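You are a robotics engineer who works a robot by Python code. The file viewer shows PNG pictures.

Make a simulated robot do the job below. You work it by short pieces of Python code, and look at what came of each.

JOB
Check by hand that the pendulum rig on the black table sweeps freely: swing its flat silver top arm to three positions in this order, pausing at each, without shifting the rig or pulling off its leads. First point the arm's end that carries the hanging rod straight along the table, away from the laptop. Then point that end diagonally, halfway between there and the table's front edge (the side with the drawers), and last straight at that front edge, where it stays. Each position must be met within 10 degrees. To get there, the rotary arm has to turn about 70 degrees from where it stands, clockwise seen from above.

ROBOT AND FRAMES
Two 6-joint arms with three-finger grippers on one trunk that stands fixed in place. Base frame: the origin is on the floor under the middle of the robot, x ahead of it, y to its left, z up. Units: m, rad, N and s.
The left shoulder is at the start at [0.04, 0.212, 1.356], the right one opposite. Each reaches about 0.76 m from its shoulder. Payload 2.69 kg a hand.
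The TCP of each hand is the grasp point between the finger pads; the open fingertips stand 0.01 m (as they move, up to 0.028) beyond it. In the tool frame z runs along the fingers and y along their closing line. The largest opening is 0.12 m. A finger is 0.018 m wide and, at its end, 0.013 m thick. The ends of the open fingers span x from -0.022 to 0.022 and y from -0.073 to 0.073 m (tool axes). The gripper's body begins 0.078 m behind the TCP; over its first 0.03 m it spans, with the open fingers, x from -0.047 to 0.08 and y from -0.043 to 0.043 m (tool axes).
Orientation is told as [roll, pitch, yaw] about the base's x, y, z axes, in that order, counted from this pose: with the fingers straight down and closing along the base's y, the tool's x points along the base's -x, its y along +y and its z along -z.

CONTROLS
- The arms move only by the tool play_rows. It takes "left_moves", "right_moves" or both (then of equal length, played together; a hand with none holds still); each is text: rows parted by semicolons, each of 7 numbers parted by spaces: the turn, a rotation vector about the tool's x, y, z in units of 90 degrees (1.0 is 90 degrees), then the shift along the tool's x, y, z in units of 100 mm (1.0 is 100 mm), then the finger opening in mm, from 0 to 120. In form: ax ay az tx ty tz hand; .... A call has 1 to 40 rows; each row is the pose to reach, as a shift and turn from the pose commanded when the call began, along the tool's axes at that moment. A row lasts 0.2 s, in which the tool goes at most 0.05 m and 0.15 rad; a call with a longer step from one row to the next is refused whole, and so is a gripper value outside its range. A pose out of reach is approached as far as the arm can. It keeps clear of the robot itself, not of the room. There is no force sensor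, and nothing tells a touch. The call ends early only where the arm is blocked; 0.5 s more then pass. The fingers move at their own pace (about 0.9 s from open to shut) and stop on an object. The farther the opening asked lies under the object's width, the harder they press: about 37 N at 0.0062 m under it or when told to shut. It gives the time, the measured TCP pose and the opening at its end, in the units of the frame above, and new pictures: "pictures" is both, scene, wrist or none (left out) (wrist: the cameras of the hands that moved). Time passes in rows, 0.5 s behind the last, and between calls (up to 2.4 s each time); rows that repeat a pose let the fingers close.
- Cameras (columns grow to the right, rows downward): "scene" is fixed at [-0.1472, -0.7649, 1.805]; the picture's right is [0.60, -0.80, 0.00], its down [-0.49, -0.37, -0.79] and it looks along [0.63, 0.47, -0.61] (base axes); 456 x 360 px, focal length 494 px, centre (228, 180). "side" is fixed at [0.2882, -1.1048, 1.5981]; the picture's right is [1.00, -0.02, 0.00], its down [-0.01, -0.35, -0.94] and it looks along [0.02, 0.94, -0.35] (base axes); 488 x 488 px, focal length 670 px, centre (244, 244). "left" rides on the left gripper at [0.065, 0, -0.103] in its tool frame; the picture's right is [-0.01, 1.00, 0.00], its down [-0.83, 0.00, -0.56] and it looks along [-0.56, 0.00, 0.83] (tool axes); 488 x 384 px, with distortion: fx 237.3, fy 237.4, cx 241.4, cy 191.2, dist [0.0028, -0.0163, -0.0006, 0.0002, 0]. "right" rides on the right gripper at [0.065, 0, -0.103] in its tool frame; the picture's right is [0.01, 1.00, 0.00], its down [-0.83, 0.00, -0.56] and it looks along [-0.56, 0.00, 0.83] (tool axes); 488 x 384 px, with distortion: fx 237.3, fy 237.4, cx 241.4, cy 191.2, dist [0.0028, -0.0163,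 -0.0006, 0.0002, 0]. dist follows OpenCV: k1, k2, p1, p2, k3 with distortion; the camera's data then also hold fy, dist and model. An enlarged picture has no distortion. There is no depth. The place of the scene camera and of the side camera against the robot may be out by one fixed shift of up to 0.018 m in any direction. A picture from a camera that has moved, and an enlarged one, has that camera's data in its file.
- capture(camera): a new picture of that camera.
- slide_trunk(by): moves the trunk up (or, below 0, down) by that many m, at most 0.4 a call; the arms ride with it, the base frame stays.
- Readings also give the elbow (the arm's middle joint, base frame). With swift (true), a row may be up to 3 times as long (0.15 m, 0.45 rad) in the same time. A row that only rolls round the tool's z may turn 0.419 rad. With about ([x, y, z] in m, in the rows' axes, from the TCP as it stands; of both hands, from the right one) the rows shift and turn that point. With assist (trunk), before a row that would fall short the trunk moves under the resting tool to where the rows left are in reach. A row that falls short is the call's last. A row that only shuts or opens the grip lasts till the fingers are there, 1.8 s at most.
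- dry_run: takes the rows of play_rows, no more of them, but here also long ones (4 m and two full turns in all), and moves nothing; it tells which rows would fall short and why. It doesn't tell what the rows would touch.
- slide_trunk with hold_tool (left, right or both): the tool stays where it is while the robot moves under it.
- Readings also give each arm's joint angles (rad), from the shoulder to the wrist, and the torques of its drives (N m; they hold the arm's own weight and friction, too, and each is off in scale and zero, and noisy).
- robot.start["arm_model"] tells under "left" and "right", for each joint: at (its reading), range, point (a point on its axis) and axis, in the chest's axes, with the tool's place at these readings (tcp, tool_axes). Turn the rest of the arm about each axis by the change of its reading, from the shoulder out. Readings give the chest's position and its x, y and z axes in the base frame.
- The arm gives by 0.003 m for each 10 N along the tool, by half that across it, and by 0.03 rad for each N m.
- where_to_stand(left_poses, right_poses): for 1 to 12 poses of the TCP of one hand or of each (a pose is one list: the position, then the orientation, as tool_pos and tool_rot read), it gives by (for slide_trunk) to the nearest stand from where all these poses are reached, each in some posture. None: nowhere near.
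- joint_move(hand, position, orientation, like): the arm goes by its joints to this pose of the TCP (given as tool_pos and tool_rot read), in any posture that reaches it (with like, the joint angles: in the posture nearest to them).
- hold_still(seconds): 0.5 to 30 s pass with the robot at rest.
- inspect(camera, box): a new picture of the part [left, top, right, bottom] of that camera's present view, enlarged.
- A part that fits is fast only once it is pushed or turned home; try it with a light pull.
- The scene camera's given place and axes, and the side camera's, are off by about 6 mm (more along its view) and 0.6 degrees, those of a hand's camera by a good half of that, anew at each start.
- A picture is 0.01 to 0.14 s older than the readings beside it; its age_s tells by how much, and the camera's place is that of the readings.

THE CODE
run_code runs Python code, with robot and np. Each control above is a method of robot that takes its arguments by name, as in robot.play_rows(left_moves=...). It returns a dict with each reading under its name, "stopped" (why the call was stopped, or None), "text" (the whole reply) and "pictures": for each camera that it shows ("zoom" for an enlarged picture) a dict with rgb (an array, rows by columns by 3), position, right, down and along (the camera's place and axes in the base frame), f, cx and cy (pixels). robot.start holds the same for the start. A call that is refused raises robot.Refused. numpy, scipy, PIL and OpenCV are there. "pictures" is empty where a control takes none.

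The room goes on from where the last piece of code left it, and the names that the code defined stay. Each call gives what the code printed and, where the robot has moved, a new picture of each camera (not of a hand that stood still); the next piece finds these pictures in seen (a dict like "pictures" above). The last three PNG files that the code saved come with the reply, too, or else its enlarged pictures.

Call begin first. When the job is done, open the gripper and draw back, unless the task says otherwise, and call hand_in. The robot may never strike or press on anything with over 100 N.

Request:
begin()

```text
The code runs in /workdir/runs/start0.
time_s: 0.0
left_tool_pos: [0.5513, 0.2125, 1.2933]
left_tool_rot: [0.002, 0.0, 0.001]
left_finger_gap: 0.1202
left_joint angles: [1.759, 0.0, 0.0, 0.251, 0.0, -2.011, 0.0]
left_joint torques: [16.37, -0.76, -0.31, 4.14, -0.11, 0.02, -0.05]
left_elbow: [0.3247, 0.211, 1.4363]
right_tool_pos: [0.5528, -0.2115, 1.136]
right_tool_rot: [0.0, 0.002, -0.001]
right_finger_gap: 0.1199
right_joint angles: [1.216, 0.0, 0.0, 0.792, 0.0, -2.011, 0.0]
right_joint torques: [15.09, 0.95, 0.15, 4.9, 0.2, 0.16, -0.32]
right_elbow: [0.3269, -0.2124, 1.2838]
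trunk travel left (down, up): [-0.483, 0.014]
chest position: [-0.0, 0.0006, 1.357]
chest axes: [[1.0, 0.0, -0.0003], [0.0, 1.0, 0.0], [0.0003, 0.0, 1.0]]
at 0 s; pictures: scene, right, left, side
```

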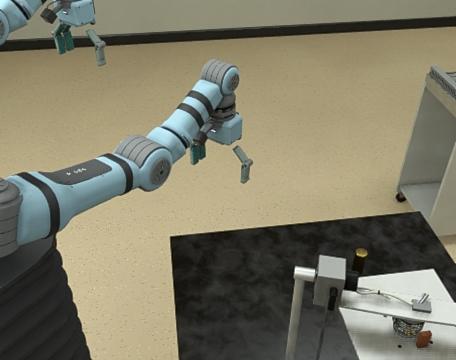

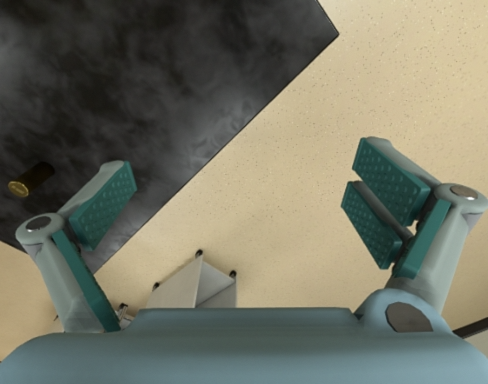

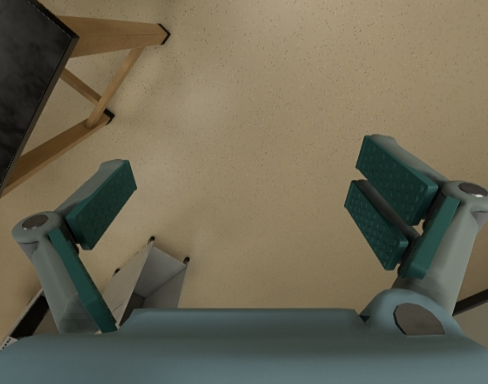

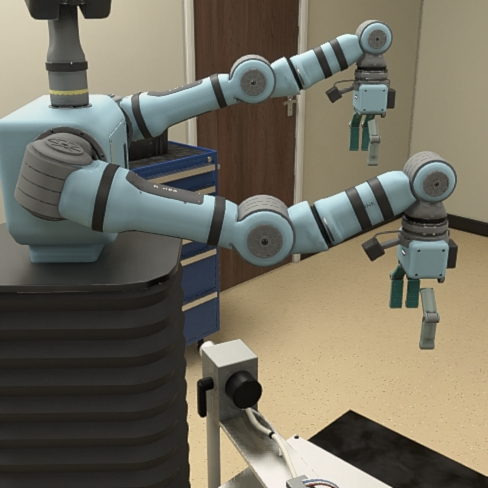

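```python
import json
print(robot.start.keys())
print(robot.start['arm_model'])
for k,v in robot.start['pictures'].items():
    print(k,{a:b for a,b in v.items() if a!='rgb'})
r=robot.inspect(camera='scene',box=[270,220,456,360])
r=robot.inspect(camera='side',box=[170,320,400,488])
```

```text
dict_keys(['stopped', 'text', 'time_s', 'left_tool_pos', 'left_tool_rot', 'left_finger_gap', 'left_joint angles', 'left_joint torques', 'left_elbow', 'right_tool_pos', 'right_tool_rot', 'right_finger_gap', 'right_joint angles', 'right_joint torques', 'right_elbow', 'trunk travel left (down, up)', 'chest position', 'chest axes', 'pictures', 'arm_model'])
{'left': {'at': [1.75842, 0.0, 0.0, 0.25168, -0.00035, -2.0101, -0.00052], 'range': [[-1.15192, 2.96706], [-0.40143, 2.56563], [0.0, 0.0], [0.03491, 2.51327], [-2.86234, 2.86234], [-2.00713, 2.00713], [-3.00197, 3.00197]], 'point': [[0.0397, 0.1474, 0.0001], [0.0397, 0.2121, 0.0001], [0.126, 0.2121, 0.0165], [0.3224, 0.2121, 0.0821], [0.4034, 0.2121, 0.0895], [0.5504, 0.2121, 0.1587], [0.5504, 0.2121, 0.1037]], 'axis': [[0.0, -1.0, 0.0], [-0.1868, 0.0, 0.9824], [0.0, 0.0, 0.0], [0.0, -1.0, 0.0], [-0.9049, 0.0, -0.4255], [0.0002, -1.0, -0.0003], [-0.0003, -0.0003, 1.0]], 'slides': [False, False, False, False, False, False, False], 'tcp': [0.5505, 0.2121, -0.0617], 'tool_axes': [[-1.0, 0.0004, -0.0003], [0.0004, 1.0, 0.0003], [0.0003, 0.0003, -1.0]]}, 'right': {'at': [1.21649, -0.00017, 0.0, 0.79273, -0.00052, -2.0101, -0.0007], 'range': [[-1.15192, 2.96706], [-0.40143, 2.56563], [0.0, 0.0], [0.03491, 2.51327], [-2.86234, 2.86234], [-2.00713, 2.00713], [-3.00197, 3.00197]], 'point': [[0.0397, -0.1474, 0.0001], [0.0397, -0.2121, 0.0001], [0.1221, -0.2121, -0.0304], [0.3242, -0.212, -0.0755], [0.4052, -0.212, -0.0682], [0.5522, -0.212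, 0.0008], [0.5522, -0.212, -0.0542]], 'axis': [[0.0, -1.0, 0.0], [-0.3468, 0.0, -0.9379], [0.0, 0.0, 0.0], [0.0001, -1.0, 0.0], [0.9053, 0.0001, 0.4247], [-0.0001, -1.0, 0.0004], [-0.0006, -0.0004, -1.0]], 'slides': [False, False, False, False, False, False, False], 'tcp': [0.5521, -0.2121, -0.2196], 'tool_axes': [[-1.0, -0.0006, 0.0006], [-0.0006, 1.0, -0.0004], [-0.0006, -0.0004, -1.0]]}}
scene {'position': array([-0.1472, -0.7649,  1.805 ]), 'right': array([ 0.5957, -0.8032,  0.    ]), 'down': array([-0.4929, -0.3656, -0.7895]), 'along': array([ 0.6341,  0.4703, -0.6137]), 'f': 494.5, 'cx': 228.0, 'cy': 180.0, 'age_s': 0.111}
right {'position': array([ 0.4882, -0.212 ,  1.2383]), 'right': array([-0.0054,  1.    , -0.0018]), 'down': array([0.8311, 0.0055, 0.5561]), 'along': array([ 0.5561,  0.0015, -0.8311]), 'f': 237.3, 'cx': 241.4, 'cy': 191.2, 'fy': 237.4, 'dist': array([ 0.0028, -0.0163, -0.0006,  0.0002,  0.    ]), 'model': 'radial', 'age_s': 0.101}
left {'position': array([0.4859, 0.2117, 1.3961]), 'right': array([5.e-03, 1.e+00, 1.e-04]), 'down': array([ 0.8314, -0.0043,  0.5557]), 'along': array([ 0.5556, -0.0027, -0.8314]), 'f': 237.3, 'cx': 241.4, 'cy': 191.2, 'fy': 237.4, 'dist': array([ 0.0028, -0.0163, -0.0006,  0.0002,  0.    ]), 'model': 'radial', 'age_s': 0.097}
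side {'position': array([ 0.2882, -1.1048,  1.5981]), 'right': array([ 0.9998, -0.0218,  0.    ]), 'down': array([-0.0076, -0.3506, -0.9365]), 'along': array([ 0.0204,  0.9363, -0.3507]), 'f': 670.4, 'cx': 244.0, 'cy': 244.0, 'age_s': 0.117}
at 0 s; pictures: 002_zoom.png, 003_zoom.png
```

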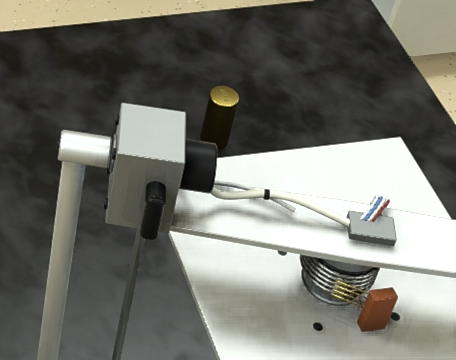

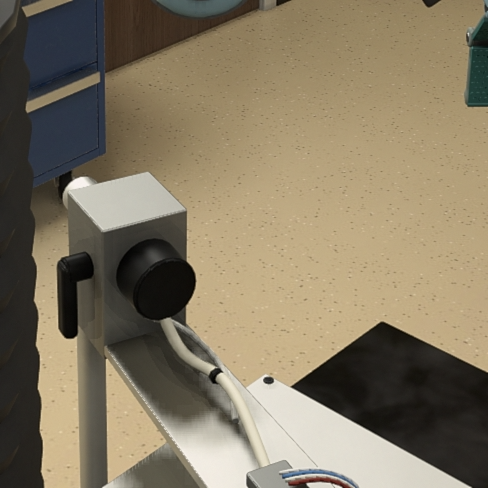

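```python
import cv2
from scipy.spatial.transform import Rotation as Rot
from PIL import Image
np.set_printoptions(precision=4,suppress=True)
def ray(c,u,v):
    if 'dist' in c and c.get('dist') is not None and np.any(c['dist']):
        K=np.array([[c['f'],0,c['cx']],[0,c.get('fy',c['f']),c['cy']],[0,0,1]])
        x,y=cv2.undistortPoints(np.array([[[u,v]]],float),K,np.array(c['dist']))[0,0]
    else:
        x=(u-c['cx'])/c['f']; y=(v-c['cy'])/c.get('fy',c['f'])
    d=x*np.array(c['right'])+y*np.array(c['down'])+np.array(c['along'])
    return np.array(c['position']),d/np.linalg.norm(d)
def tri(*rs):
    A=np.zeros((3,3));b=np.zeros(3)
    for o,d in rs:
        M=np.eye(3)-np.outer(d,d);A+=M;b+=M@o
    p=np.linalg.solve(A,b)
    return p,[float(np.linalg.norm(np.cross(p-o,d))) for o,d in rs]
def onz(c,u,v,z):
    o,d=ray(c,u,v);return o+d*(z-o[2])/d[2]
def proj(c,p):
    q=np.array(p)-c['position'];x,y,z=q@c['right'],q@c['down'],q@c['along']
    x/=z;y/=z
    if 'dist' in c and c.get('dist') is not None:
        k1,k2,p1,p2,k3=c['dist'];r2=x*x+y*y;s=1+k1*r2+k2*r2*r2
        x,y=x*s+2*p1*x*y+p2*(r2+2*x*x),y*s+p1*(r2+2*y*y)+2*p2*x*y
    return np.array([c['cx']+c['f']*x,c['cy']+c.get('fy',c['f'])*y])
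P0=robot.start['pictures']
sc,sd=P0['scene'],P0['side']
zs=robot.inspect(camera='scene',box=[270,220,456,360])['pictures']['zoom']
zd=robot.inspect(camera='side',box=[170,320,400,488])['pictures']['zoom']
print({a:b for a,b in zs.items() if a!='rgb'})
print('block corners')
for a,b in [((121,103),(69,198)),((186,112),(187,211)),((183,163),(104,232))]:
    print(tri(ray(zs,*a),ray(zd,*b)))
print('cable tie',tri(ray(zs,267,194),ray(zd,216,376)))
print('table corner',tri(ray(sc,420,211),ray(sd,351,410)))
print('table corner',tri(ray(sc,170,236),ray(P0['right'],339,34),ray(P0['left'],79,37)))
print('brass',tri(ray(zs,224,95),ray(P0['right'],18,188)))
```

```text
{'position': array([-0.1472, -0.7649,  1.805 ]), 'right': array([ 0.5957, -0.8032,  0.    ]), 'down': array([-0.4929, -0.3656, -0.7895]), 'along': array([ 0.6341,  0.4703, -0.6137]), 'f': 1212.4, 'cx': -103.0, 'cy': -81.3, 'age_s': 0.111}
block corners
(array([ 0.2727, -0.6005,  1.3252]), [0.014555808811916522, 0.014555808811916435])
(array([ 0.3111, -0.6202,  1.3176]), [0.001104011824087258, 0.0011040118240873082])
(array([ 0.2788, -0.6344,  1.3167]), [0.0006186684858461948, 0.0006186684858460439])
cable tie (array([ 0.3197, -0.6709,  1.278 ]), [0.0008140478417378409, 0.0008140478417378139])
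table corner (array([ 0.3897, -0.6875,  1.3423]), [0.03082760555648802, 0.030827605556487846])
table corner (array([ 0.4947, -0.0891,  0.8944]), [0.013825500148363501, 0.007893196671488134, 0.010952773874075908])
brass (array([ 0.6788, -0.533 ,  0.9621]), [0.007661817693309176, 0.007661817693309256])
at 0 s; pictures: 004_zoom.png, 005_zoom.png
```

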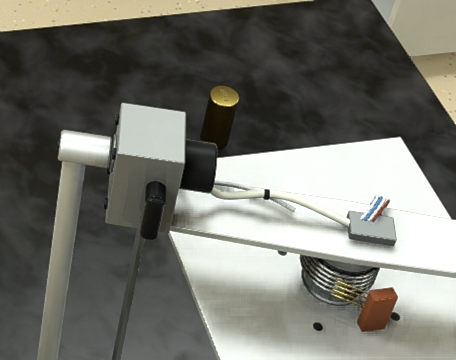

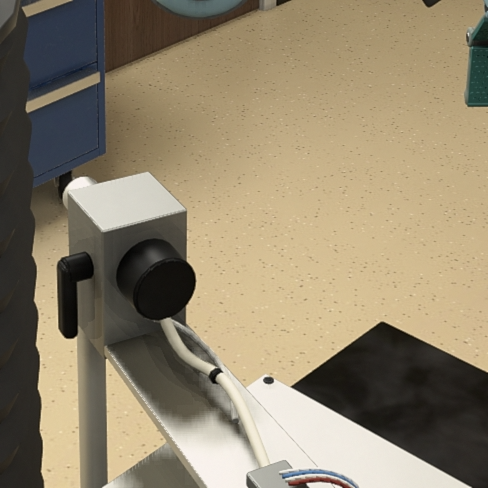

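```python
R0=np.diag([-1.,1,-1])
def RPY(rpy): return Rot.from_euler('xyz',rpy).as_matrix()@R0
def toRPY(R): return Rot.from_matrix(R@R0).as_euler('xyz')
state={'r':robot.start}
def cur(h='right'):
    r=state['r'];return np.array(r[h+'_tool_pos']),RPY(r[h+'_tool_rot'])
def rows_for(poses,grips,h='right',base=None):
    p0,Rc=base if base is not None else cur(h)
    out=[]
    for (p,R),g in zip(poses,grips):
        rv=Rot.from_matrix(Rc.T@R).as_rotvec()/(np.pi/2)
        t=Rc.T@(np.array(p)-p0)*10
        out.append(' '.join('%.5f'%x for x in [*rv,*t])+' %.1f'%g)
    return '; '.join(out)
def interp(p0,Ra,p1,Rb,step=0.03,ang=0.1,n=None):
    rv=Rot.from_matrix(Ra.T@Rb).as_rotvec()
    if n is None: n=int(max(1,np.ceil(np.linalg.norm(np.array(p1)-p0)/step),np.ceil(np.linalg.norm(rv)/ang)))
    return [(p0+(np.array(p1)-p0)*k/n,Ra@Rot.from_rotvec(rv*k/n).as_matrix()) for k in range(1,n+1)]
def show(r,h='right'):
    print('t',r['time_s'],'pos',r[h+'_tool_pos'],'rot deg',np.degrees(r[h+'_tool_rot']).round(1),'gap',r[h+'_finger_gap'],'\n q',r[h+'_joint angles'],'elbow',r[h+'_elbow'],'tau',r[h+'_joint torques'],'chest',r['chest position'],'stopped',r['stopped'])
def move(p,R,g,h='right',step=0.03,ang=0.1,dry=False,pictures=None,n=None):
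    p0,Ra=cur(h)
    ps=interp(p0,Ra,p,R,step,ang,n)
    txt=rows_for(ps,[g]*len(ps),h)
    if dry:
        r=robot.dry_run(**{h+'_moves':txt});print(r['text']);return r
    kw={h+'_moves':txt}
    if pictures: kw['pictures']=pictures
    r=robot.play_rows(**kw);state['r']=r;show(r,h);return r
AM=robot.start['arm_model']
def fk(q,h='right',chest=None):
    m=AM[h];T=np.eye(4);pts=[]
    for i in range(7):
        a=np.array(m['axis'][i]);pt=np.array(m['point'][i])
        pts.append(T[:3,:3]@pt+T[:3,3])
        if np.linalg.norm(a)<0.5: continue
        Rr=Rot.from_rotvec(a/np.linalg.norm(a)*(q[i]-m['at'][i])).as_matrix()
        M=np.eye(4);M[:3,:3]=Rr;M[:3,3]=pt-Rr@pt;T=T@M
    c=np.array(state['r']['chest position']) if chest is None else np.array(chest)
    return T[:3,:3]@np.array(m['tcp'])+T[:3,3]+c,T[:3,:3]@np.array(m['tool_axes']).T,np.array(pts)+c
from scipy.optimize import least_squares
def ik(p,R,q0,h='right',chest=None):
    rg=np.array(AM[h]['range']);idx=[0,1,3,4,5,6]
    def f(x):
        q=np.zeros(7);q[idx]=x;pp,RR,_=fk(q,h,chest)
        return np.r_[pp-p,0.2*Rot.from_matrix(RR.T@R).as_rotvec()]
    x0=np.clip(np.array(q0)[idx],rg[idx,0]+1e-4,rg[idx,1]-1e-4)
    s=least_squares(f,x0,bounds=(rg[idx,0],rg[idx,1]))
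    q=np.zeros(7);q[idx]=s.x
    return q,np.linalg.norm(s.fun)
D=np.radians
q0=robot.start['right_joint angles']
for p,rpy in [([0.58,-0.25,1.38],[0,-20,0]),([0.55,-0.30,1.42],[0,-30,-80]),([0.52,-0.32,1.48],[0,-25,-90]),([0.5,-0.4,1.5],[0,-20,-90])]:
    q,e=ik(np.array(p),RPY(D(rpy)),q0);print(p,rpy,q,e,fk(q)[2][[3,5]])
    move(p,RPY(D(rpy)),120,dry=True)
```

```text
[0.58, -0.25, 1.38] [0, -20, 0] [ 1.7699  0.0767  0.      0.574   0.0126 -2.0071 -0.0707] 0.004173514225340812 [[ 0.3206 -0.2339  1.4421]
 [ 0.5103 -0.2504  1.589 ]]
right hand would fall short: row 1, 2, 3, 4, 5, 6, 7, 8, 9 (row 1: joint 5 at its end (1 is at the shoulder); short by 0.019 m and 0.035 rad; no clear posture reaches the last pose from here; it does with the tool turned by [0.349, -0.367, 0.122] rad about the base axes; with assist the robot looks for a place from which the rows are in reach)
[0.55, -0.3, 1.42] [0, -30, -80] [ 1.9581 -0.0393  0.      0.2101 -0.5618 -1.974   1.1456] 0.012731567514740206 [[ 0.3003 -0.1999  1.4934]
 [ 0.5132 -0.1905  1.6048]]
right hand would fall short: row 1, 2, 3, 4, 5, 6, 7, 8, 9, 10, 11, 12, 13, 14, 15 (row 1: joint 5 at its end (1 is at the shoulder); short by 0.017 m and 0.087 rad; no clear posture reaches the last pose from here; it does with the tool turned by [-0.314, -0.384, 0.192] rad about the base axes; with assist the robot looks for a place from which the rows are in reach)
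[0.52, -0.32, 1.48] [0, -25, -90] [ 2.1538  0.0171  0.      0.0545 -0.5323 -2.0071  1.2507] 0.03269583586506188 [[ 0.269  -0.2165  1.5416]
 [ 0.4774 -0.2206  1.6615]]
right hand would fall short: row 1, 2, 3, 4, 5, 6, 7, 8, 9, 10, 11, 12, 13, 14, 15, 16, 17 (row 1: joint 5 at its end (1 is at the shoulder); short by 0.019 m and 0.087 rad; no clear posture reaches the last pose from here; with assist the robot looks for a place from which the rows are in reach)
[0.5, -0.4, 1.5] [0, -20, -90] [ 2.1943  0.1819  0.      0.1003 -0.5448 -2.0071  1.0832] 0.0393728727029625 [[ 0.2575 -0.2645  1.548 ]
 [ 0.4515 -0.308   1.6831]]
right hand would fall short: row 1, 2, 3, 4, 5, 6, 7, 8, 9, 10, 11, 12, 13, 14, 15, 16, 17 (row 1: joint 5 at its end (1 is at the shoulder); short by 0.022 m and 0.087 rad; no clear posture reaches the last pose from here; with assist the robot looks for a place from which the rows are in reach)
at 0 s; pictures: scene, side
```

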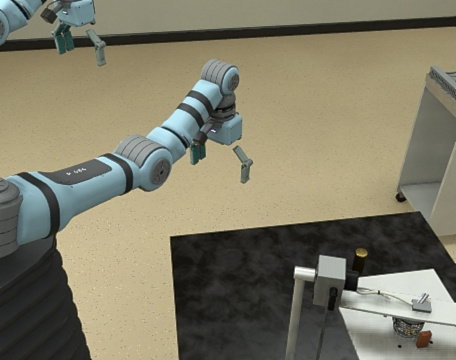

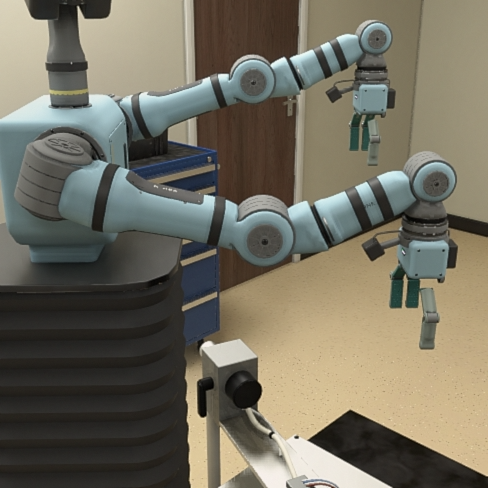

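```python
views=[]
def snap(cam='right',name=None):
    c=robot.capture(camera=cam)['pictures'][cam];views.append(c)
    if name: Image.fromarray(c['rgb']).resize((c['rgb'].shape[1]*2,c['rgb'].shape[0]*2),Image.LANCZOS).save(name)
    return c
p,R=cur()
move([0.60,-0.212,1.22],RPY(D([0,-3,0])),120,dry=True)
move([0.60,-0.212,1.22],RPY(D([0,-3,0])),120)
Rn=Rot.from_euler('y',D(-3)).as_matrix()@RPY(D([0,0,-100]))
move([0.60,-0.212,1.22],Rn,120,ang=0.14)
v1=snap(name='v1.png')
```

```text
right hand would fall short: row 3, 4 (row 3: the arm is stretched; short by 0.013 m and 0.0 rad; no clear posture reaches the last pose from here; it does with the tool turned by [0.0, -0.262, 0.0] rad about the base axes; with assist the robot looks for a place from which the rows are in reach)
t 1.1 pos [0.5789, -0.2125, 1.1901] rot deg [-0.2 -1.8  0. ] gap 0.1199 
 q [1.583, 0.002, 0.0, 0.188, -0.003, -1.74, -0.002] elbow [0.3332, -0.214, 1.3919] tau [16.29, 1.68, -0.11, 4.67, 0.24, 0.18, -0.17] chest [-0.0002, 0.0015, 1.3571] stopped None
t 1.9 pos [0.5818, -0.2137, 1.1924] rot deg [  0.5  -2.3 -12.5] gap 0.1199 
 q [1.576, 0.002, 0.0, 0.222, 0.0, -1.756, 0.216] elbow [0.3323, -0.2136, 1.3817] tau [16.46, 0.91, 0.3, 4.76, 0.14, 0.23, -0.2] chest [0.0002, 0.0011, 1.3571] stopped None
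at 2 s; pictures: scene, right, side, v1.png
```

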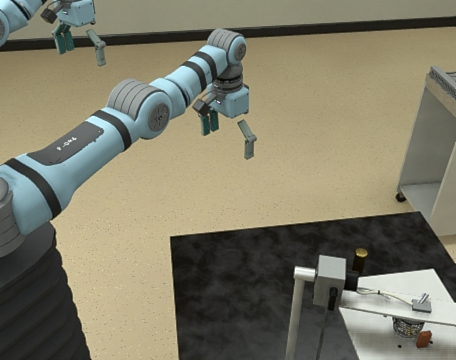

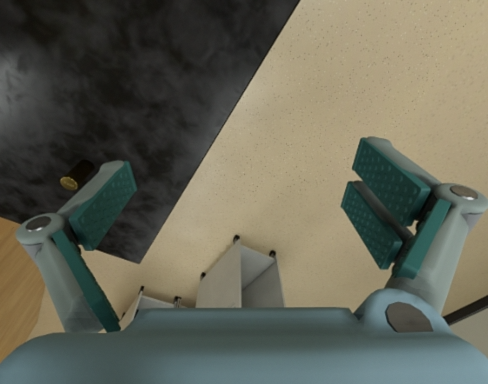

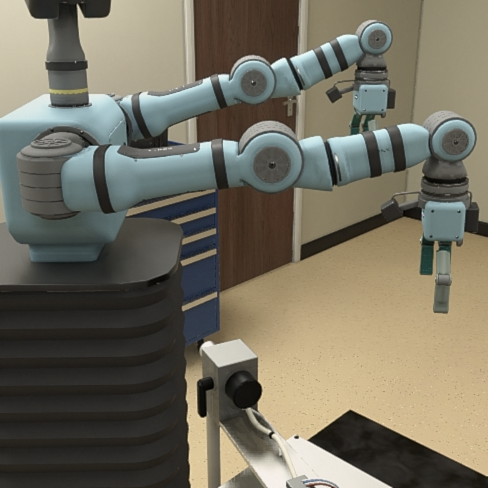

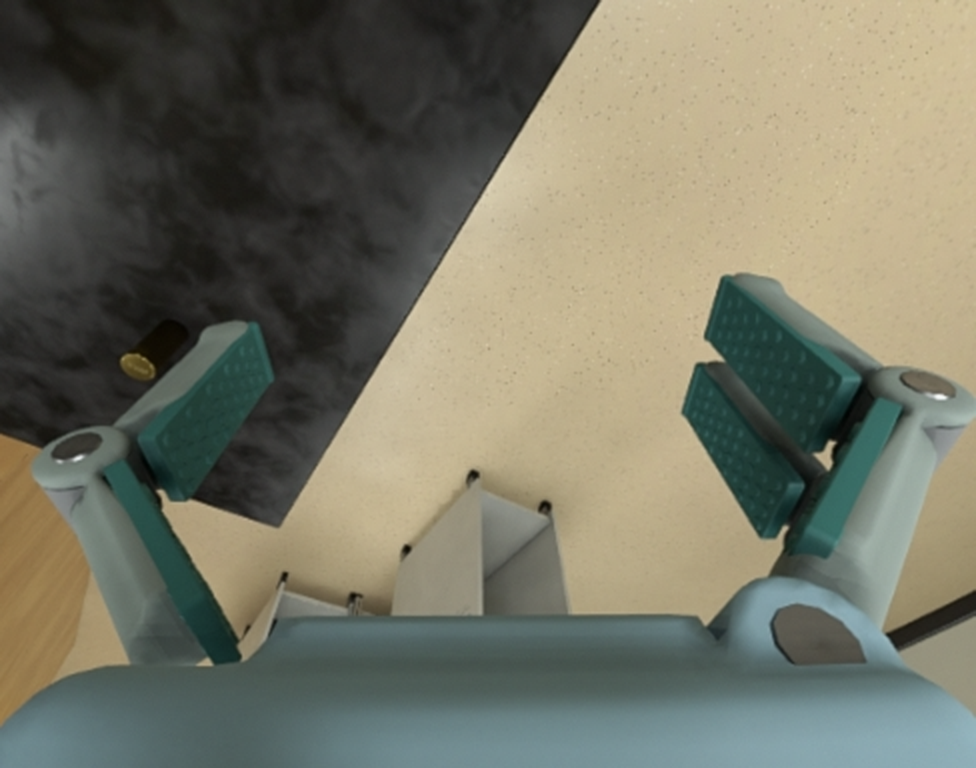

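```python
move([0.56,-0.212,1.19],RPY(D([0,0,-20])),120)
move([0.56,-0.212,1.19],RPY(D([0,0,-115])),120,ang=0.14)
v1=snap(name='v1.png')
```

```text
t 3.0 pos [0.5622, -0.2109, 1.1908] rot deg [  0.2   0.1 -19.9] gap 0.1199 
 q [1.4, 0.0, 0.0, 0.609, 0.003, -2.009, 0.351] elbow [0.334, -0.2121, 1.3346] tau [16.18, 1.34, 0.44, 3.74, 0.15, 0.11, -0.34] chest [0.0003, 0.0012, 1.3572] stopped None
t 4.9 pos [0.5618, -0.2118, 1.19] rot deg [  0.    0.2 -71.6] gap 0.1199 
 q [1.396, 0.0, 0.0, 0.609, 0.002, -2.005, 1.251] elbow [0.3356, -0.2116, 1.3346] tau [16.46, 1.69, 0.15, 4.89, 0.14, 0.21, -0.22] chest [0.0002, 0.0012, 1.3572] stopped None
at 5 s; pictures: scene, right, side, v1.png
```

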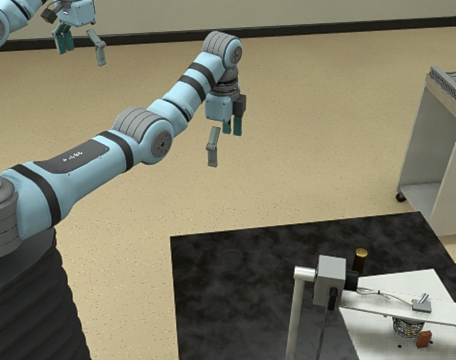

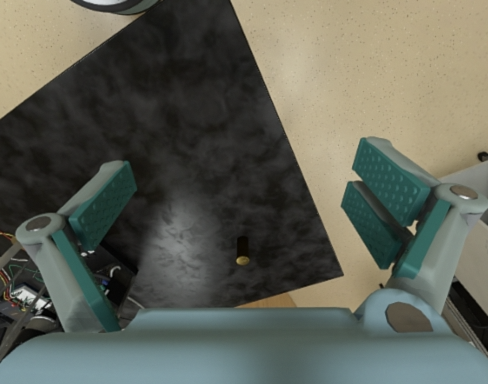

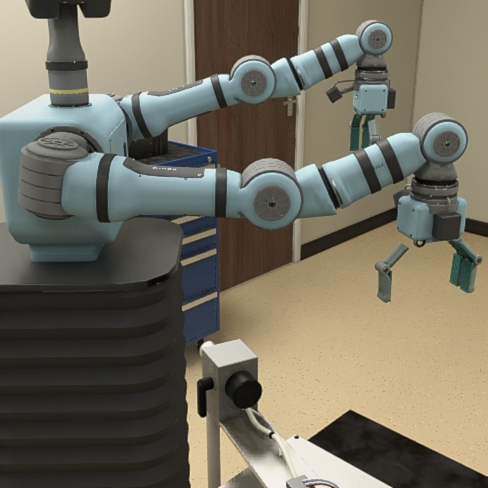

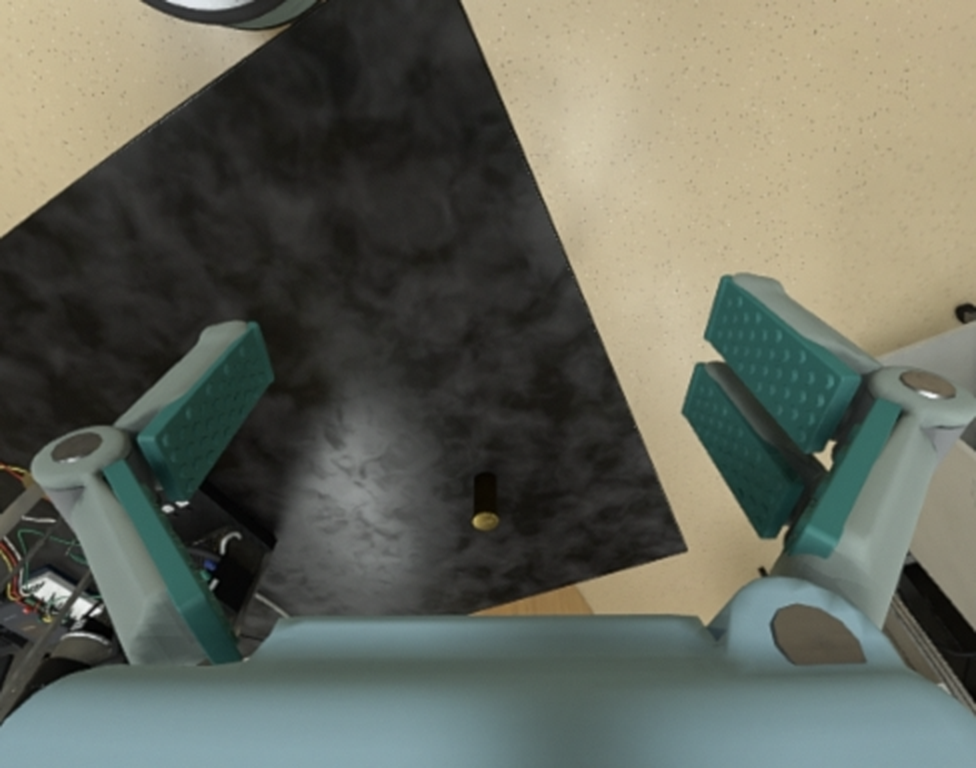

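```python
print(state['r']['text'])
def Rzx(z,xhint):
    z=np.array(z,float);z/=np.linalg.norm(z);x=np.array(xhint,float);x-=z*(x@z);x/=np.linalg.norm(x)
    return np.c_[x,np.cross(z,x),z]
rng=np.random.default_rng(0)
def allik(p,R,h='right',n=25):
    rg=np.array(AM[h]['range']);sol=[]
    for _ in range(n):
        q,e=ik(np.array(p),R,rng.uniform(rg[:,0],rg[:,1]),h)
        if e<1e-3 and not any(np.abs(q-s).max()<0.05 for s in sol): sol.append(q)
    return sol
for h,p,z in [('right',[0.50,-0.42,1.56],[0.05,-1,-0.25]),('right',[0.48,-0.45,1.55],[0.1,-1,-0.3]),('left',[0.45,-0.03,1.6],[-0.15,-1,-0.1]),('left',[0.42,-0.1,1.65],[-0.1,-1,-0.1])]:
    R=Rzx(z,[0,0,1])
    for s in allik(p,R,h): print(h,p,s,'elbow',fk(s,h)[2][3],'wrist',fk(s,h)[2][5])
```

```text
time_s: 4.9
left_tool_pos: [0.5517, 0.2126, 1.2931]
left_tool_rot: [0.002, 0.0, 0.001]
left_finger_gap: 0.1202
left_joint angles: [1.749, 0.0, 0.0, 0.265, 0.0, -2.014, 0.0]
left_joint torques: [16.48, -0.72, 0.05, 4.55, -0.11, 0.0, -0.07]
left_elbow: [0.324, 0.2121, 1.4351]
right_tool_pos: [0.5618, -0.2118, 1.19]
right_tool_rot: [0.0, 0.003, -1.249]
right_finger_gap: 0.1199
right_joint angles: [1.396, 0.0, 0.0, 0.609, 0.002, -2.005, 1.251]
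right_joint torques: [16.46, 1.69, 0.15, 4.89, 0.14, 0.21, -0.22]
right_elbow: [0.3356, -0.2116, 1.3346]
right hand out of reach, approached as far as the arm can: row 7 (row 7: joint 5 at its end (1 is at the shoulder); short by 0.003 m and 0.07 rad)
right joints allow a turn about the tool's z of: [1.745, -4.189]
trunk travel left (down, up): [-0.483, 0.014]
chest position: [0.0002, 0.0012, 1.3572]
chest axes: [[1.0, 0.0, -0.0002], [0.0, 1.0, -0.0001], [0.0002, 0.0001, 1.0]]
right [0.5, -0.42, 1.56] [ 1.7628 -0.0091  0.      0.7263  1.7542  1.7412  0.6631] elbow [ 0.3223 -0.2082  1.4405] wrist [ 0.4893 -0.2064  1.6134]
right [0.5, -0.42, 1.56] [ 1.7623 -0.009   0.      0.7272 -1.3874 -1.7413 -2.479 ] elbow [ 0.3223 -0.2082  1.4404] wrist [ 0.4893 -0.2064  1.6134]
right [0.48, -0.45, 1.55] [1.6607 0.0657 0.     1.0221 1.8441 1.7535 0.4593] elbow [ 0.3286 -0.2301  1.4113] wrist [ 0.459  -0.2399  1.6131]
right [0.48, -0.45, 1.55] [ 1.6604  0.0658  0.      1.0226 -1.2974 -1.7536 -2.6825] elbow [ 0.3287 -0.2301  1.4112] wrist [ 0.4589 -0.2399  1.613 ]
left [0.45, -0.03, 1.6] [ 1.7754 -0.054   0.      0.7428 -1.5442  1.6979 -0.6269] elbow [0.3208 0.1975 1.444 ] wrist [0.4825 0.1869 1.6217]
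left [0.45, -0.03, 1.6] [ 1.7756 -0.0543  0.      0.7422  1.5971 -1.6978  2.5142] elbow [0.3207 0.1974 1.4441] wrist [0.4825 0.1869 1.6217]
left [0.42, -0.1, 1.65] [ 1.9151 -0.1936  0.      0.6997 -1.6593  1.5585 -0.5251] elbow [0.3012 0.1569 1.4805] wrist [0.4418 0.1182 1.6719]
left [0.42, -0.1, 1.65] [ 1.9153 -0.1939  0.      0.6989  1.4822 -1.5584  2.6159] elbow [0.3011 0.1568 1.4806] wrist [0.4418 0.1182 1.6719]
at 5 s; pictures: none, as the robot has not moved
```

```python
def jposes(qs,h='right',step=0.035,ang=0.12):
    q0=np.array(state['r'][h+'_joint angles']);out=[]
    pc,Rc=cur(h);pf,Rf,_=fk(q0,h);dp=pc-pf
    for q1 in qs:
        q1=np.array(q1)
        for n in range(1,200):
            ps=[fk(q0+(q1-q0)*k/n,h) for k in range(n+1)]
            if all(np.linalg.norm(ps[k+1][0]-ps[k][0])<step and Rot.from_matrix(ps[k][1].T@ps[k+1][1]).magnitude()<ang for k in range(n)): break
        out+=[(a[0]+dp,a[1]) for a in ps[1:]];q0=q1
    return out
def play(ps,g,h='right',check=True,pictures=None):
    gs=g if isinstance(g,(list,np.ndarray)) else [g]*len(ps)
    for i in range(0,len(ps),40):
        txt=rows_for(ps[i:i+40],gs[i:i+40],h)
        if check:
            d=robot.dry_run(**{h+'_moves':txt})
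            if 'fall short' in d['text'] and 'no row' not in d['text']:
                print('DRY:',d['text']);return None
        kw={h+'_moves':txt}
        if pictures: kw['pictures']=pictures
        r=robot.play_rows(**kw);state['r']=r;show(r,h)
        for l in r['text'].split('\n'):
            if 'out of reach' in l or 'block' in l: print('!!',l);return r
        if r['stopped']: return r
    return r
ps=jposes([[1.5,0,0,0.7,0,-1.7,0.6],[1.7623,-0.009,0,0.7272,-1.3874,-1.7413,-2.479]])
print(len(ps));print(np.array([p for p,_ in ps])[::3])
r=play(ps,120)
v2=snap(name='v2.png')
```

```text
34
[[ 0.5757 -0.2119  1.2013]
 [ 0.615  -0.212   1.2413]
 [ 0.6494 -0.2122  1.2904]
 [ 0.6489 -0.2451  1.3107]
 [ 0.6445 -0.2772  1.3348]
 [ 0.636  -0.3078  1.3623]
 [ 0.6233 -0.3359  1.3925]
 [ 0.6063 -0.3611  1.4249]
 [ 0.5851 -0.3827  1.4586]
 [ 0.5601 -0.4002  1.4931]
 [ 0.5316 -0.4132  1.5276]
 [ 0.5001 -0.4213  1.5613]]
t 12.1 pos [0.4987, -0.4215, 1.5622] rot deg [ 0.2 75.8 93.4] gap 0.1199 
 q [1.761, -0.007, 0.0, 0.745, -1.382, -1.742, -2.498] elbow [0.3249, -0.2096, 1.44] tau [13.26, 0.8, -0.23, 2.65, -0.76, 1.3, -0.3] chest [-0.0, 0.001, 1.3572] stopped None
at 12 s; pictures: scene, right, side, v2.png
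```

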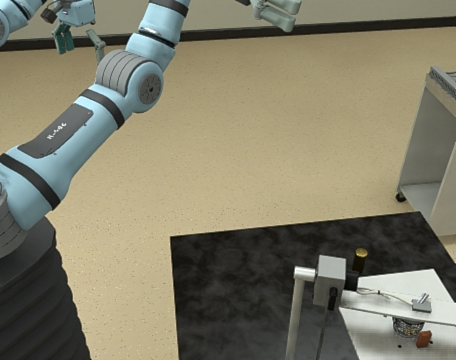

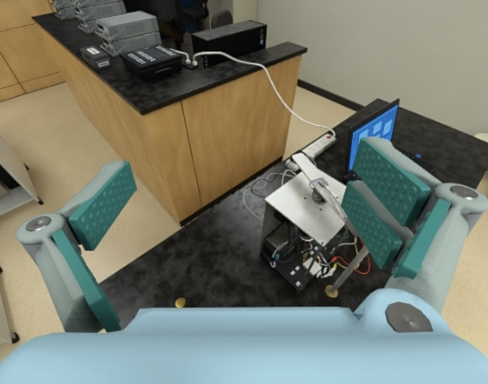

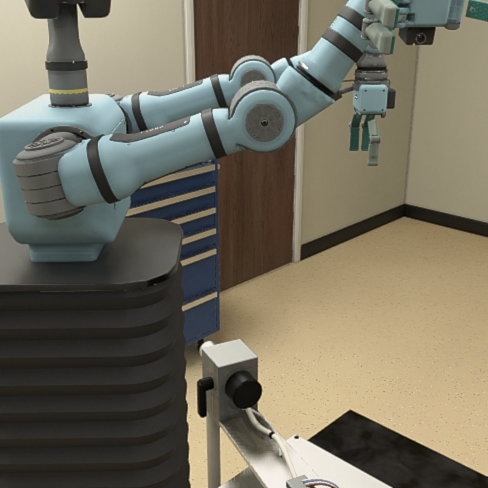

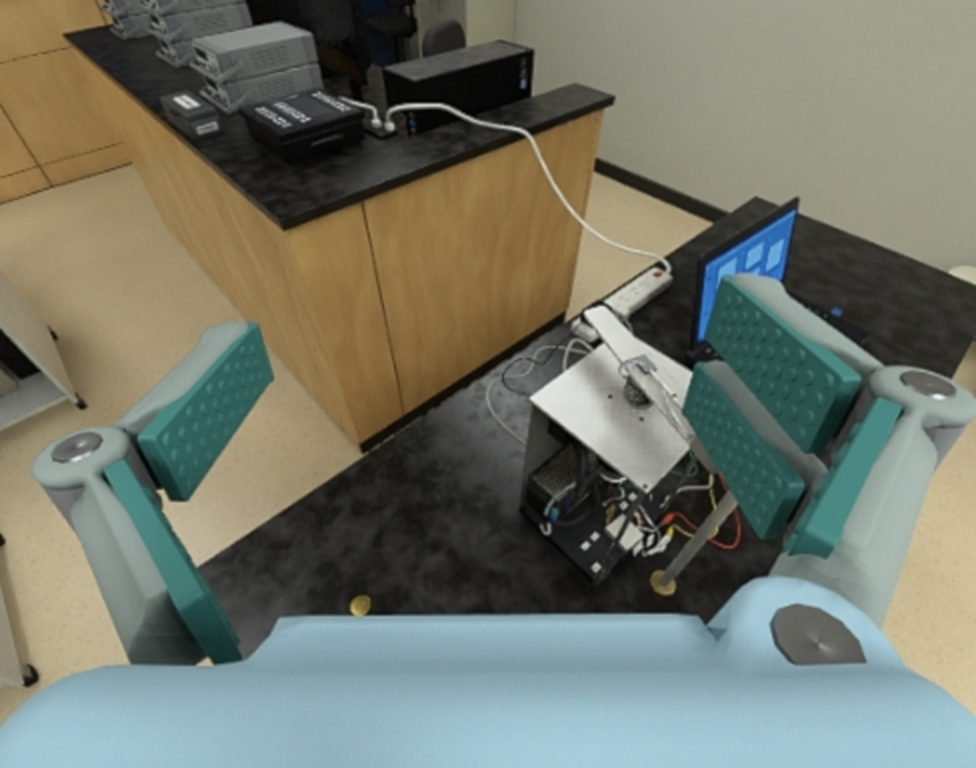

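```python
p=np.array([0.40,-0.45,1.56]);R=Rzx([-0.25,-1,-0.3],[0,0,1])
print(ik(p,R,state['r']['right_joint angles']))
r=play(interp(*cur(),p,R),120)
v3=snap(name='v3.png')
z3=robot.inspect(camera='right',box=[160,130,340,320])['pictures']['zoom']
Image.fromarray(z3['rgb']).resize((z3['rgb'].shape[1]*2,z3['rgb'].shape[0]*2),Image.LANCZOS).save('z3.png')
print(z3['rgb'].shape)
```

```text
(array([ 1.6768,  0.0768,  0.    ,  1.0367, -1.6063, -1.8904, -2.6944]), np.float64(2.5038394823982473e-12))
t 13.3 pos [0.4012, -0.4505, 1.5605] rot deg [-0.1 73.9 76. ] gap 0.1199 
 q [1.674, 0.073, 0.0, 1.035, -1.607, -1.89, -2.691] elbow [0.328, -0.2312, 1.4172] tau [13.46, 1.83, 0.22, 2.39, -0.55, 1.44, -0.32] chest [-0.0003, -0.0, 1.358] stopped None
(385, 488, 3)
at 13 s; pictures: scene, right, side, v3.png, z3.png
```

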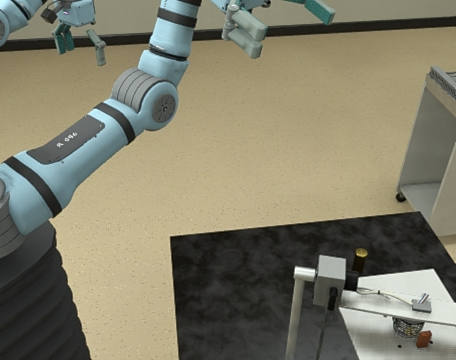

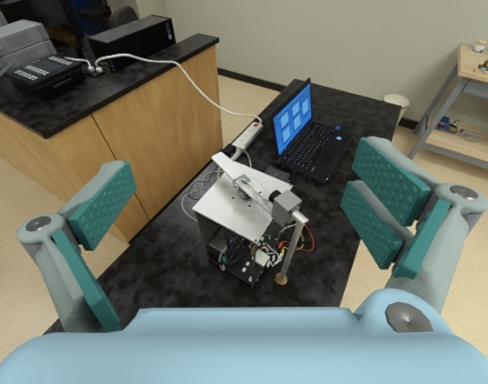

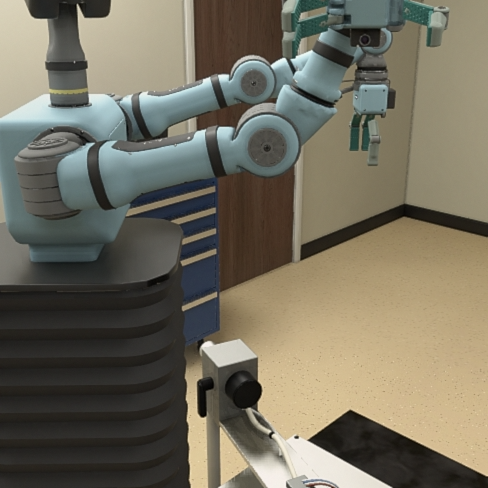

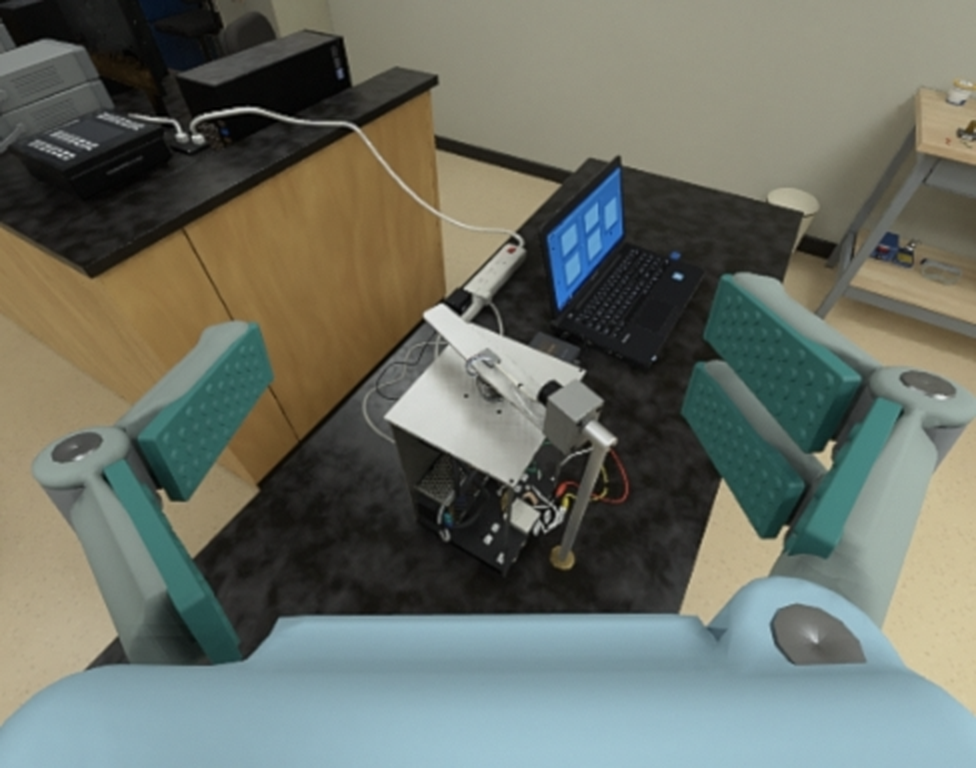

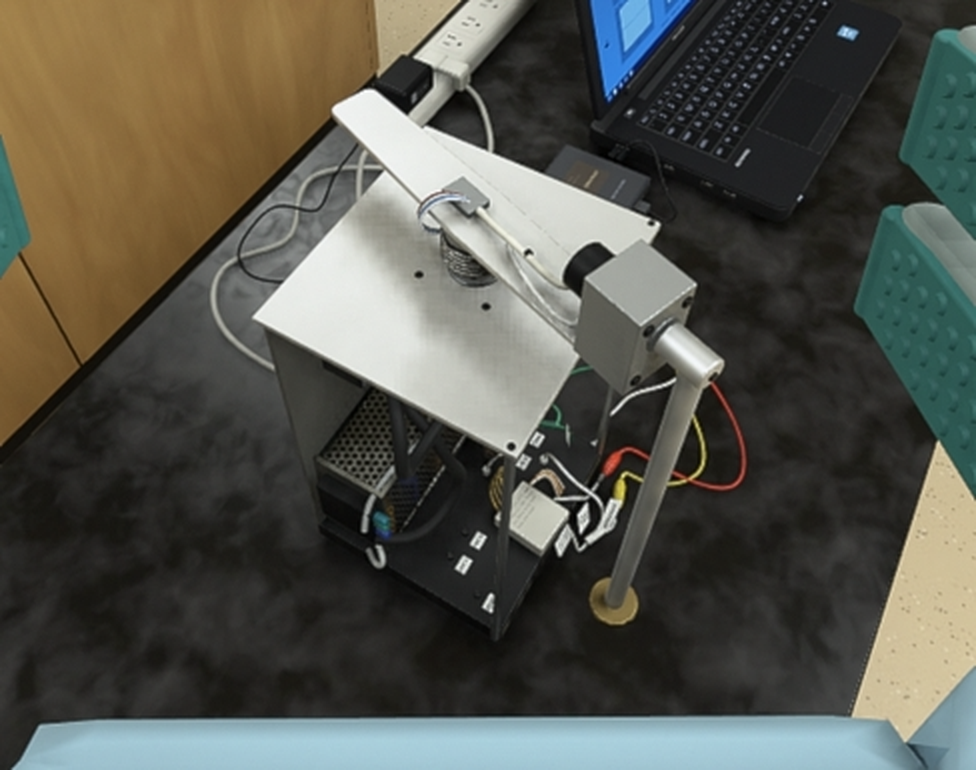

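```python
def zoom(box,name,cam='right',s=2):
    z=robot.inspect(camera=cam,box=[int(b) for b in box])['pictures']['zoom']
    if name: Image.fromarray(z['rgb']).resize((z['rgb'].shape[1]*s,z['rgb'].shape[0]*s),Image.LANCZOS).save(name)
    return z
def zoomat(c,P,w,name,cam='right'):
    u,v=proj(c,P);h=w*c['rgb'].shape[0]/c['rgb'].shape[1]
    return zoom([u-w/2,v-h/2,u+w/2,v+h/2],name,cam)
zA=zoom([185,140,321,247],'zA.png')
p=np.array([0.25,-0.58,1.53]);R=Rzx([0.35,-1,-0.45],[0,0,1])
q,e=ik(p,R,state['r']['right_joint angles']);print(q,e,fk(q)[2][[3,5]])
r=play(interp(*cur(),p,R),120)
v4=snap(name='v4.png')
zB=zoomat(v4,[0.34,-0.71,1.28],190,'zB.png')
```

```text
[ 1.3468  0.9797  0.      1.8974 -0.3212 -2.0071 -3.002 ] 0.07370399573458088 [[ 0.2049 -0.4554  1.3489]
 [ 0.2297 -0.4136  1.5844]]
DRY: right hand would fall short: row 2, 3, 4, 5, 6, 7 (row 2: joint 6 at its end (1 is at the shoulder); short by 0.008 m and 0.017 rad; another posture of the arm reaches the last pose; with assist the robot looks for a place from which the rows are in reach)
at 13 s; pictures: scene, side, zA.png, v4.png, zB.png
```

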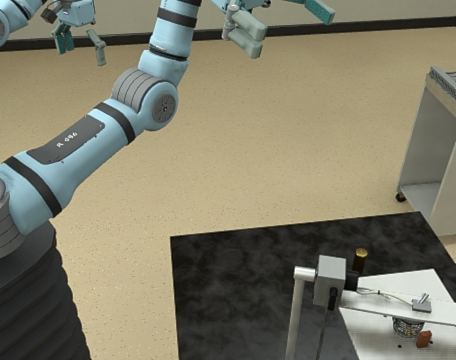

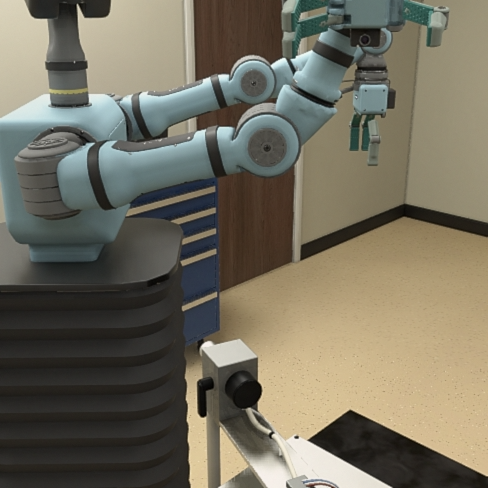

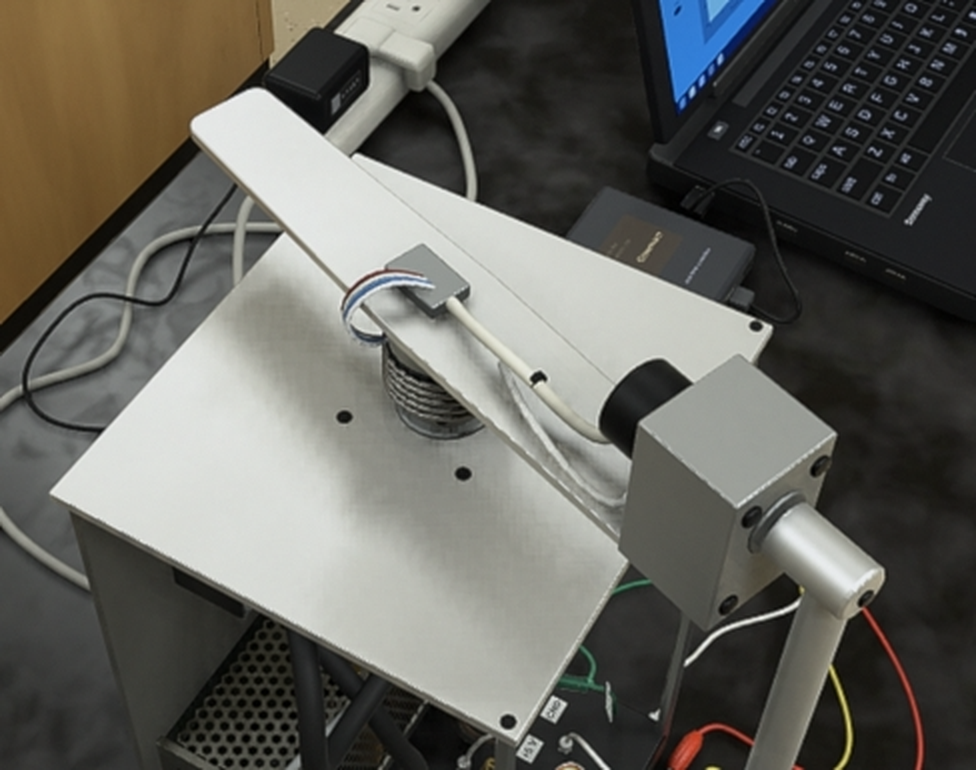

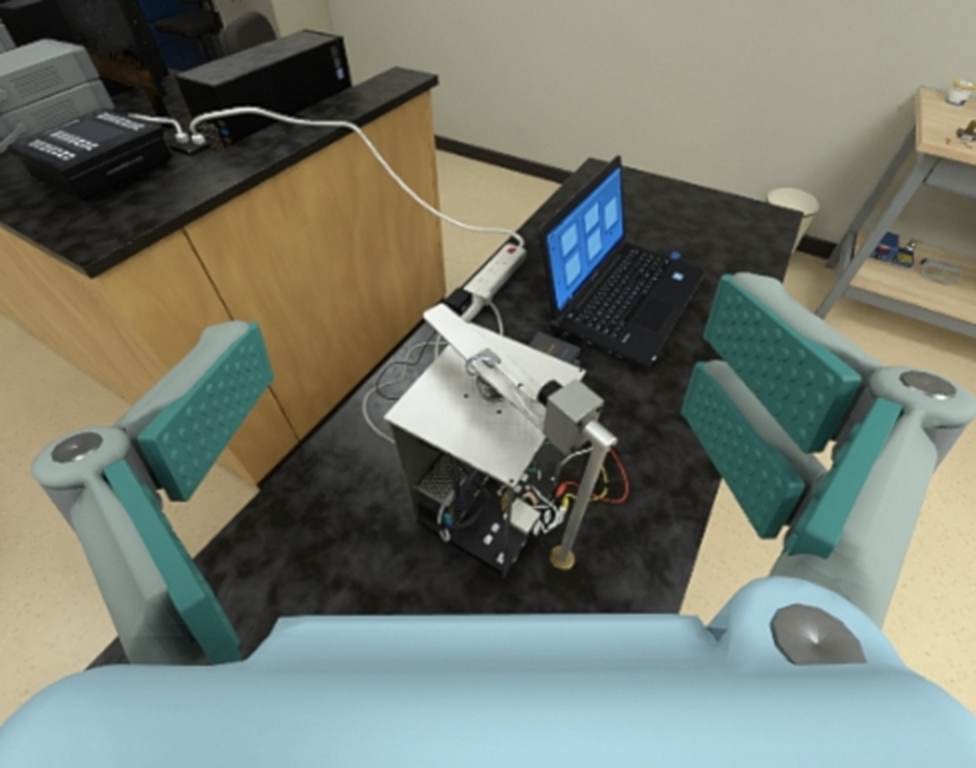

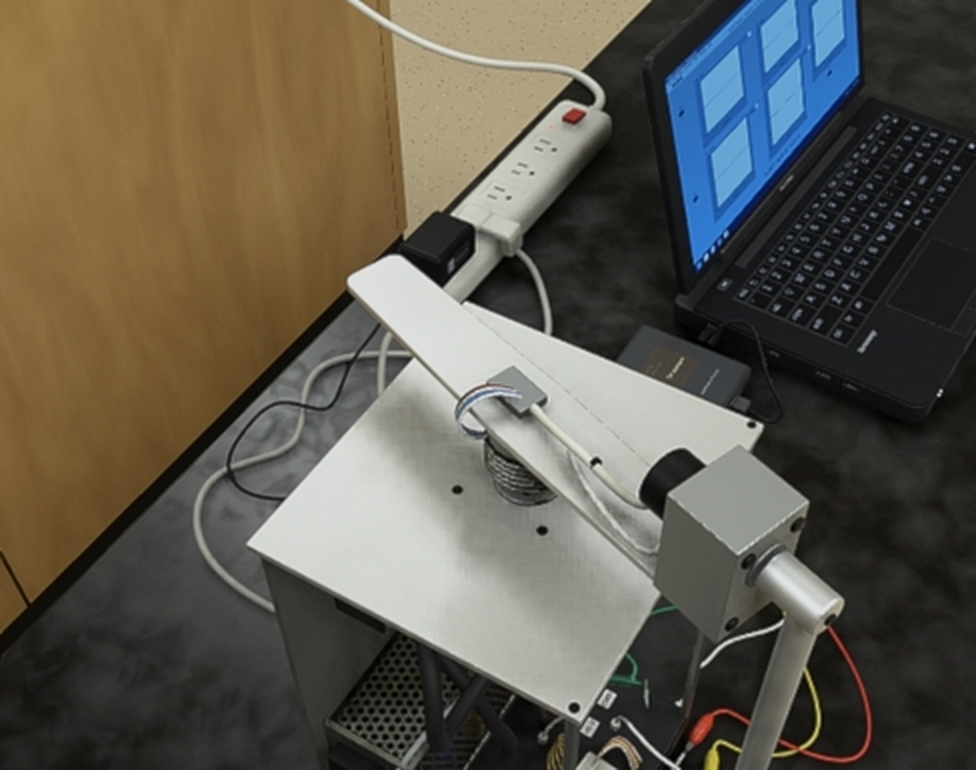

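```python
def r2(c,u,v): return ray(c,(u+0.5)/2-0.5,(v+0.5)/2-0.5)
pts={'A1':((638,423),(186,112),(187,211)),'A2':((741,354),(183,163),(104,232)),'A3':((837,433),(113,153),(69,187)),'A4':((736,506),(121,103),(149,172)),
'tie':((539,377),(267,194),(216,376))}
for k,(a,b,c) in pts.items():
    print(k,tri(r2(zA,*a),ray(zs,*b),ray(zd,*c)),tri(r2(zA,*a),ray(zs,*b))[0],tri(ray(zs,*b),ray(zd,*c))[0])
print('plate corner +x',tri(r2(zA,51,493),ray(zs,401,137),r2(v2,530,398)))
print('plate screw near',tri(r2(zA,508,721),ray(zd,268,380)))
print('hole',tri(r2(zA,463,473),ray(zs,283,253)))
print('bob',tri(r2(v3,562,558),r2(v2,663,583)))
print('tail',tri(r2(v3,431,311),r2(v2,594,309)))
print('table far corners',tri(r2(v3,590,158),r2(v2,756,197)))
print('table corner 2',tri(ray(sc,420,211),r2(v1,686,550)))
for z in (0.89,0.91):
  print(z,[onz(v3,u/2,v/2,z) for u,v in [(590,158),(802,211),(681,612),(718,480),(260,492),(90,665)]])
  print([onz(sc,u,v,z) for u,v in [(170,236),(420,211),(177,359)]])
  print([onz(v1,u/2,v/2,z) for u,v in [(0,238),(325,3),(461,0),(686,550),(475,613)]])
```

```text
A1 (array([ 0.307 , -0.6169,  1.3172]), [0.008357167117997515, 0.005378332965981847, 0.004105431400898366]) [ 0.3043 -0.6162  1.3202] [ 0.3111 -0.6202  1.3176]
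A2 (array([ 0.2743, -0.6315,  1.3171]), [0.008389968228962718, 0.00487046785641297, 0.004656436023598277]) [ 0.2712 -0.6309  1.3203] [ 0.2788 -0.6344  1.3167]
A3 (array([ 0.26  , -0.5995,  1.3181]), [0.00676521047668982, 0.003373456511229204, 0.004232584953445579]) [ 0.2571 -0.5995  1.3204] [ 0.2638 -0.6014  1.317 ]
A4 (array([ 0.2926, -0.5859,  1.3178]), [0.007707083794622235, 0.004468921045684497, 0.004268038439095705]) [ 0.2898 -0.5854  1.3209] [ 0.2967 -0.5884  1.3172]
tie (array([ 0.3151, -0.6681,  1.2778]), [0.008762461490205958, 0.005111199792265357, 0.004680839995104441]) [ 0.3119 -0.6669  1.2813] [ 0.3197 -0.6709  1.278 ]
plate corner +x (array([ 0.4562, -0.7052,  1.2204]), [0.006937297711755535, 0.008841623994351391, 0.0023934663733686753])
plate screw near (array([ 0.3411, -0.5918,  1.2178]), [0.006345397174209319, 0.006345397174209338])
hole (array([ 0.3287, -0.6809,  1.2228]), [0.006517314078774219, 0.006517314078774099])
bob (array([ 0.2533, -0.5816,  0.9781]), [0.0027143291990686554, 0.0027143291990684914])
tail (array([ 0.3757, -0.821 ,  1.259 ]), [0.0023100609815311893, 0.002310060981531323])
table far corners (array([-0.4847, -2.1884,  0.7497]), [0.0062825736429226965, 0.006282573642922149])
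table corner 2 (array([ 0.9823, -0.5791,  0.8922]), [0.011916539470639346, 0.011916539470639483])
0.89 [array([-0.3425, -1.891 ,  0.89  ]), array([-0.8386, -1.4195,  0.89  ]), array([ 0.0847, -0.4866,  0.89  ]), array([-0.0895, -0.6698,  0.89  ]), array([ 0.7032, -0.8403,  0.89  ]), array([ 0.9257, -0.618 ,  0.89  ])]
[array([ 0.5144, -0.0841,  0.89  ]), array([ 1.0041, -0.5779,  0.89  ]), array([ 0.2538, -0.3368,  0.89  ])]
[array([ 0.1861, -0.395 ,  0.89  ]), array([ 0.4299, -0.1496,  0.89  ]), array([ 0.5155, -0.1195,  0.89  ]), array([ 0.9686, -0.5713,  0.89  ]), array([ 0.7486, -0.8026,  0.89  ])]
0.91 [array([-0.3224, -1.851 ,  0.91  ]), array([-0.8055, -1.3919,  0.91  ]), array([ 0.0936, -0.4836,  0.91  ]), array([-0.076, -0.662,  0.91 ]), array([ 0.6958, -0.8279,  0.91  ]), array([ 0.9124, -0.6115,  0.91  ])]
[array([ 0.5  , -0.099,  0.91 ]), array([ 0.979, -0.582,  0.91 ]), array([ 0.2451, -0.3462,  0.91  ])]
[array([ 0.2037, -0.3828,  0.91  ]), array([ 0.4355, -0.1496,  0.91  ]), array([ 0.5167, -0.121 ,  0.91  ]), array([ 0.9473, -0.5503,  0.91  ]), array([ 0.7382, -0.7701,  0.91  ])]
at 13 s; pictures: none, as the robot has not moved
```

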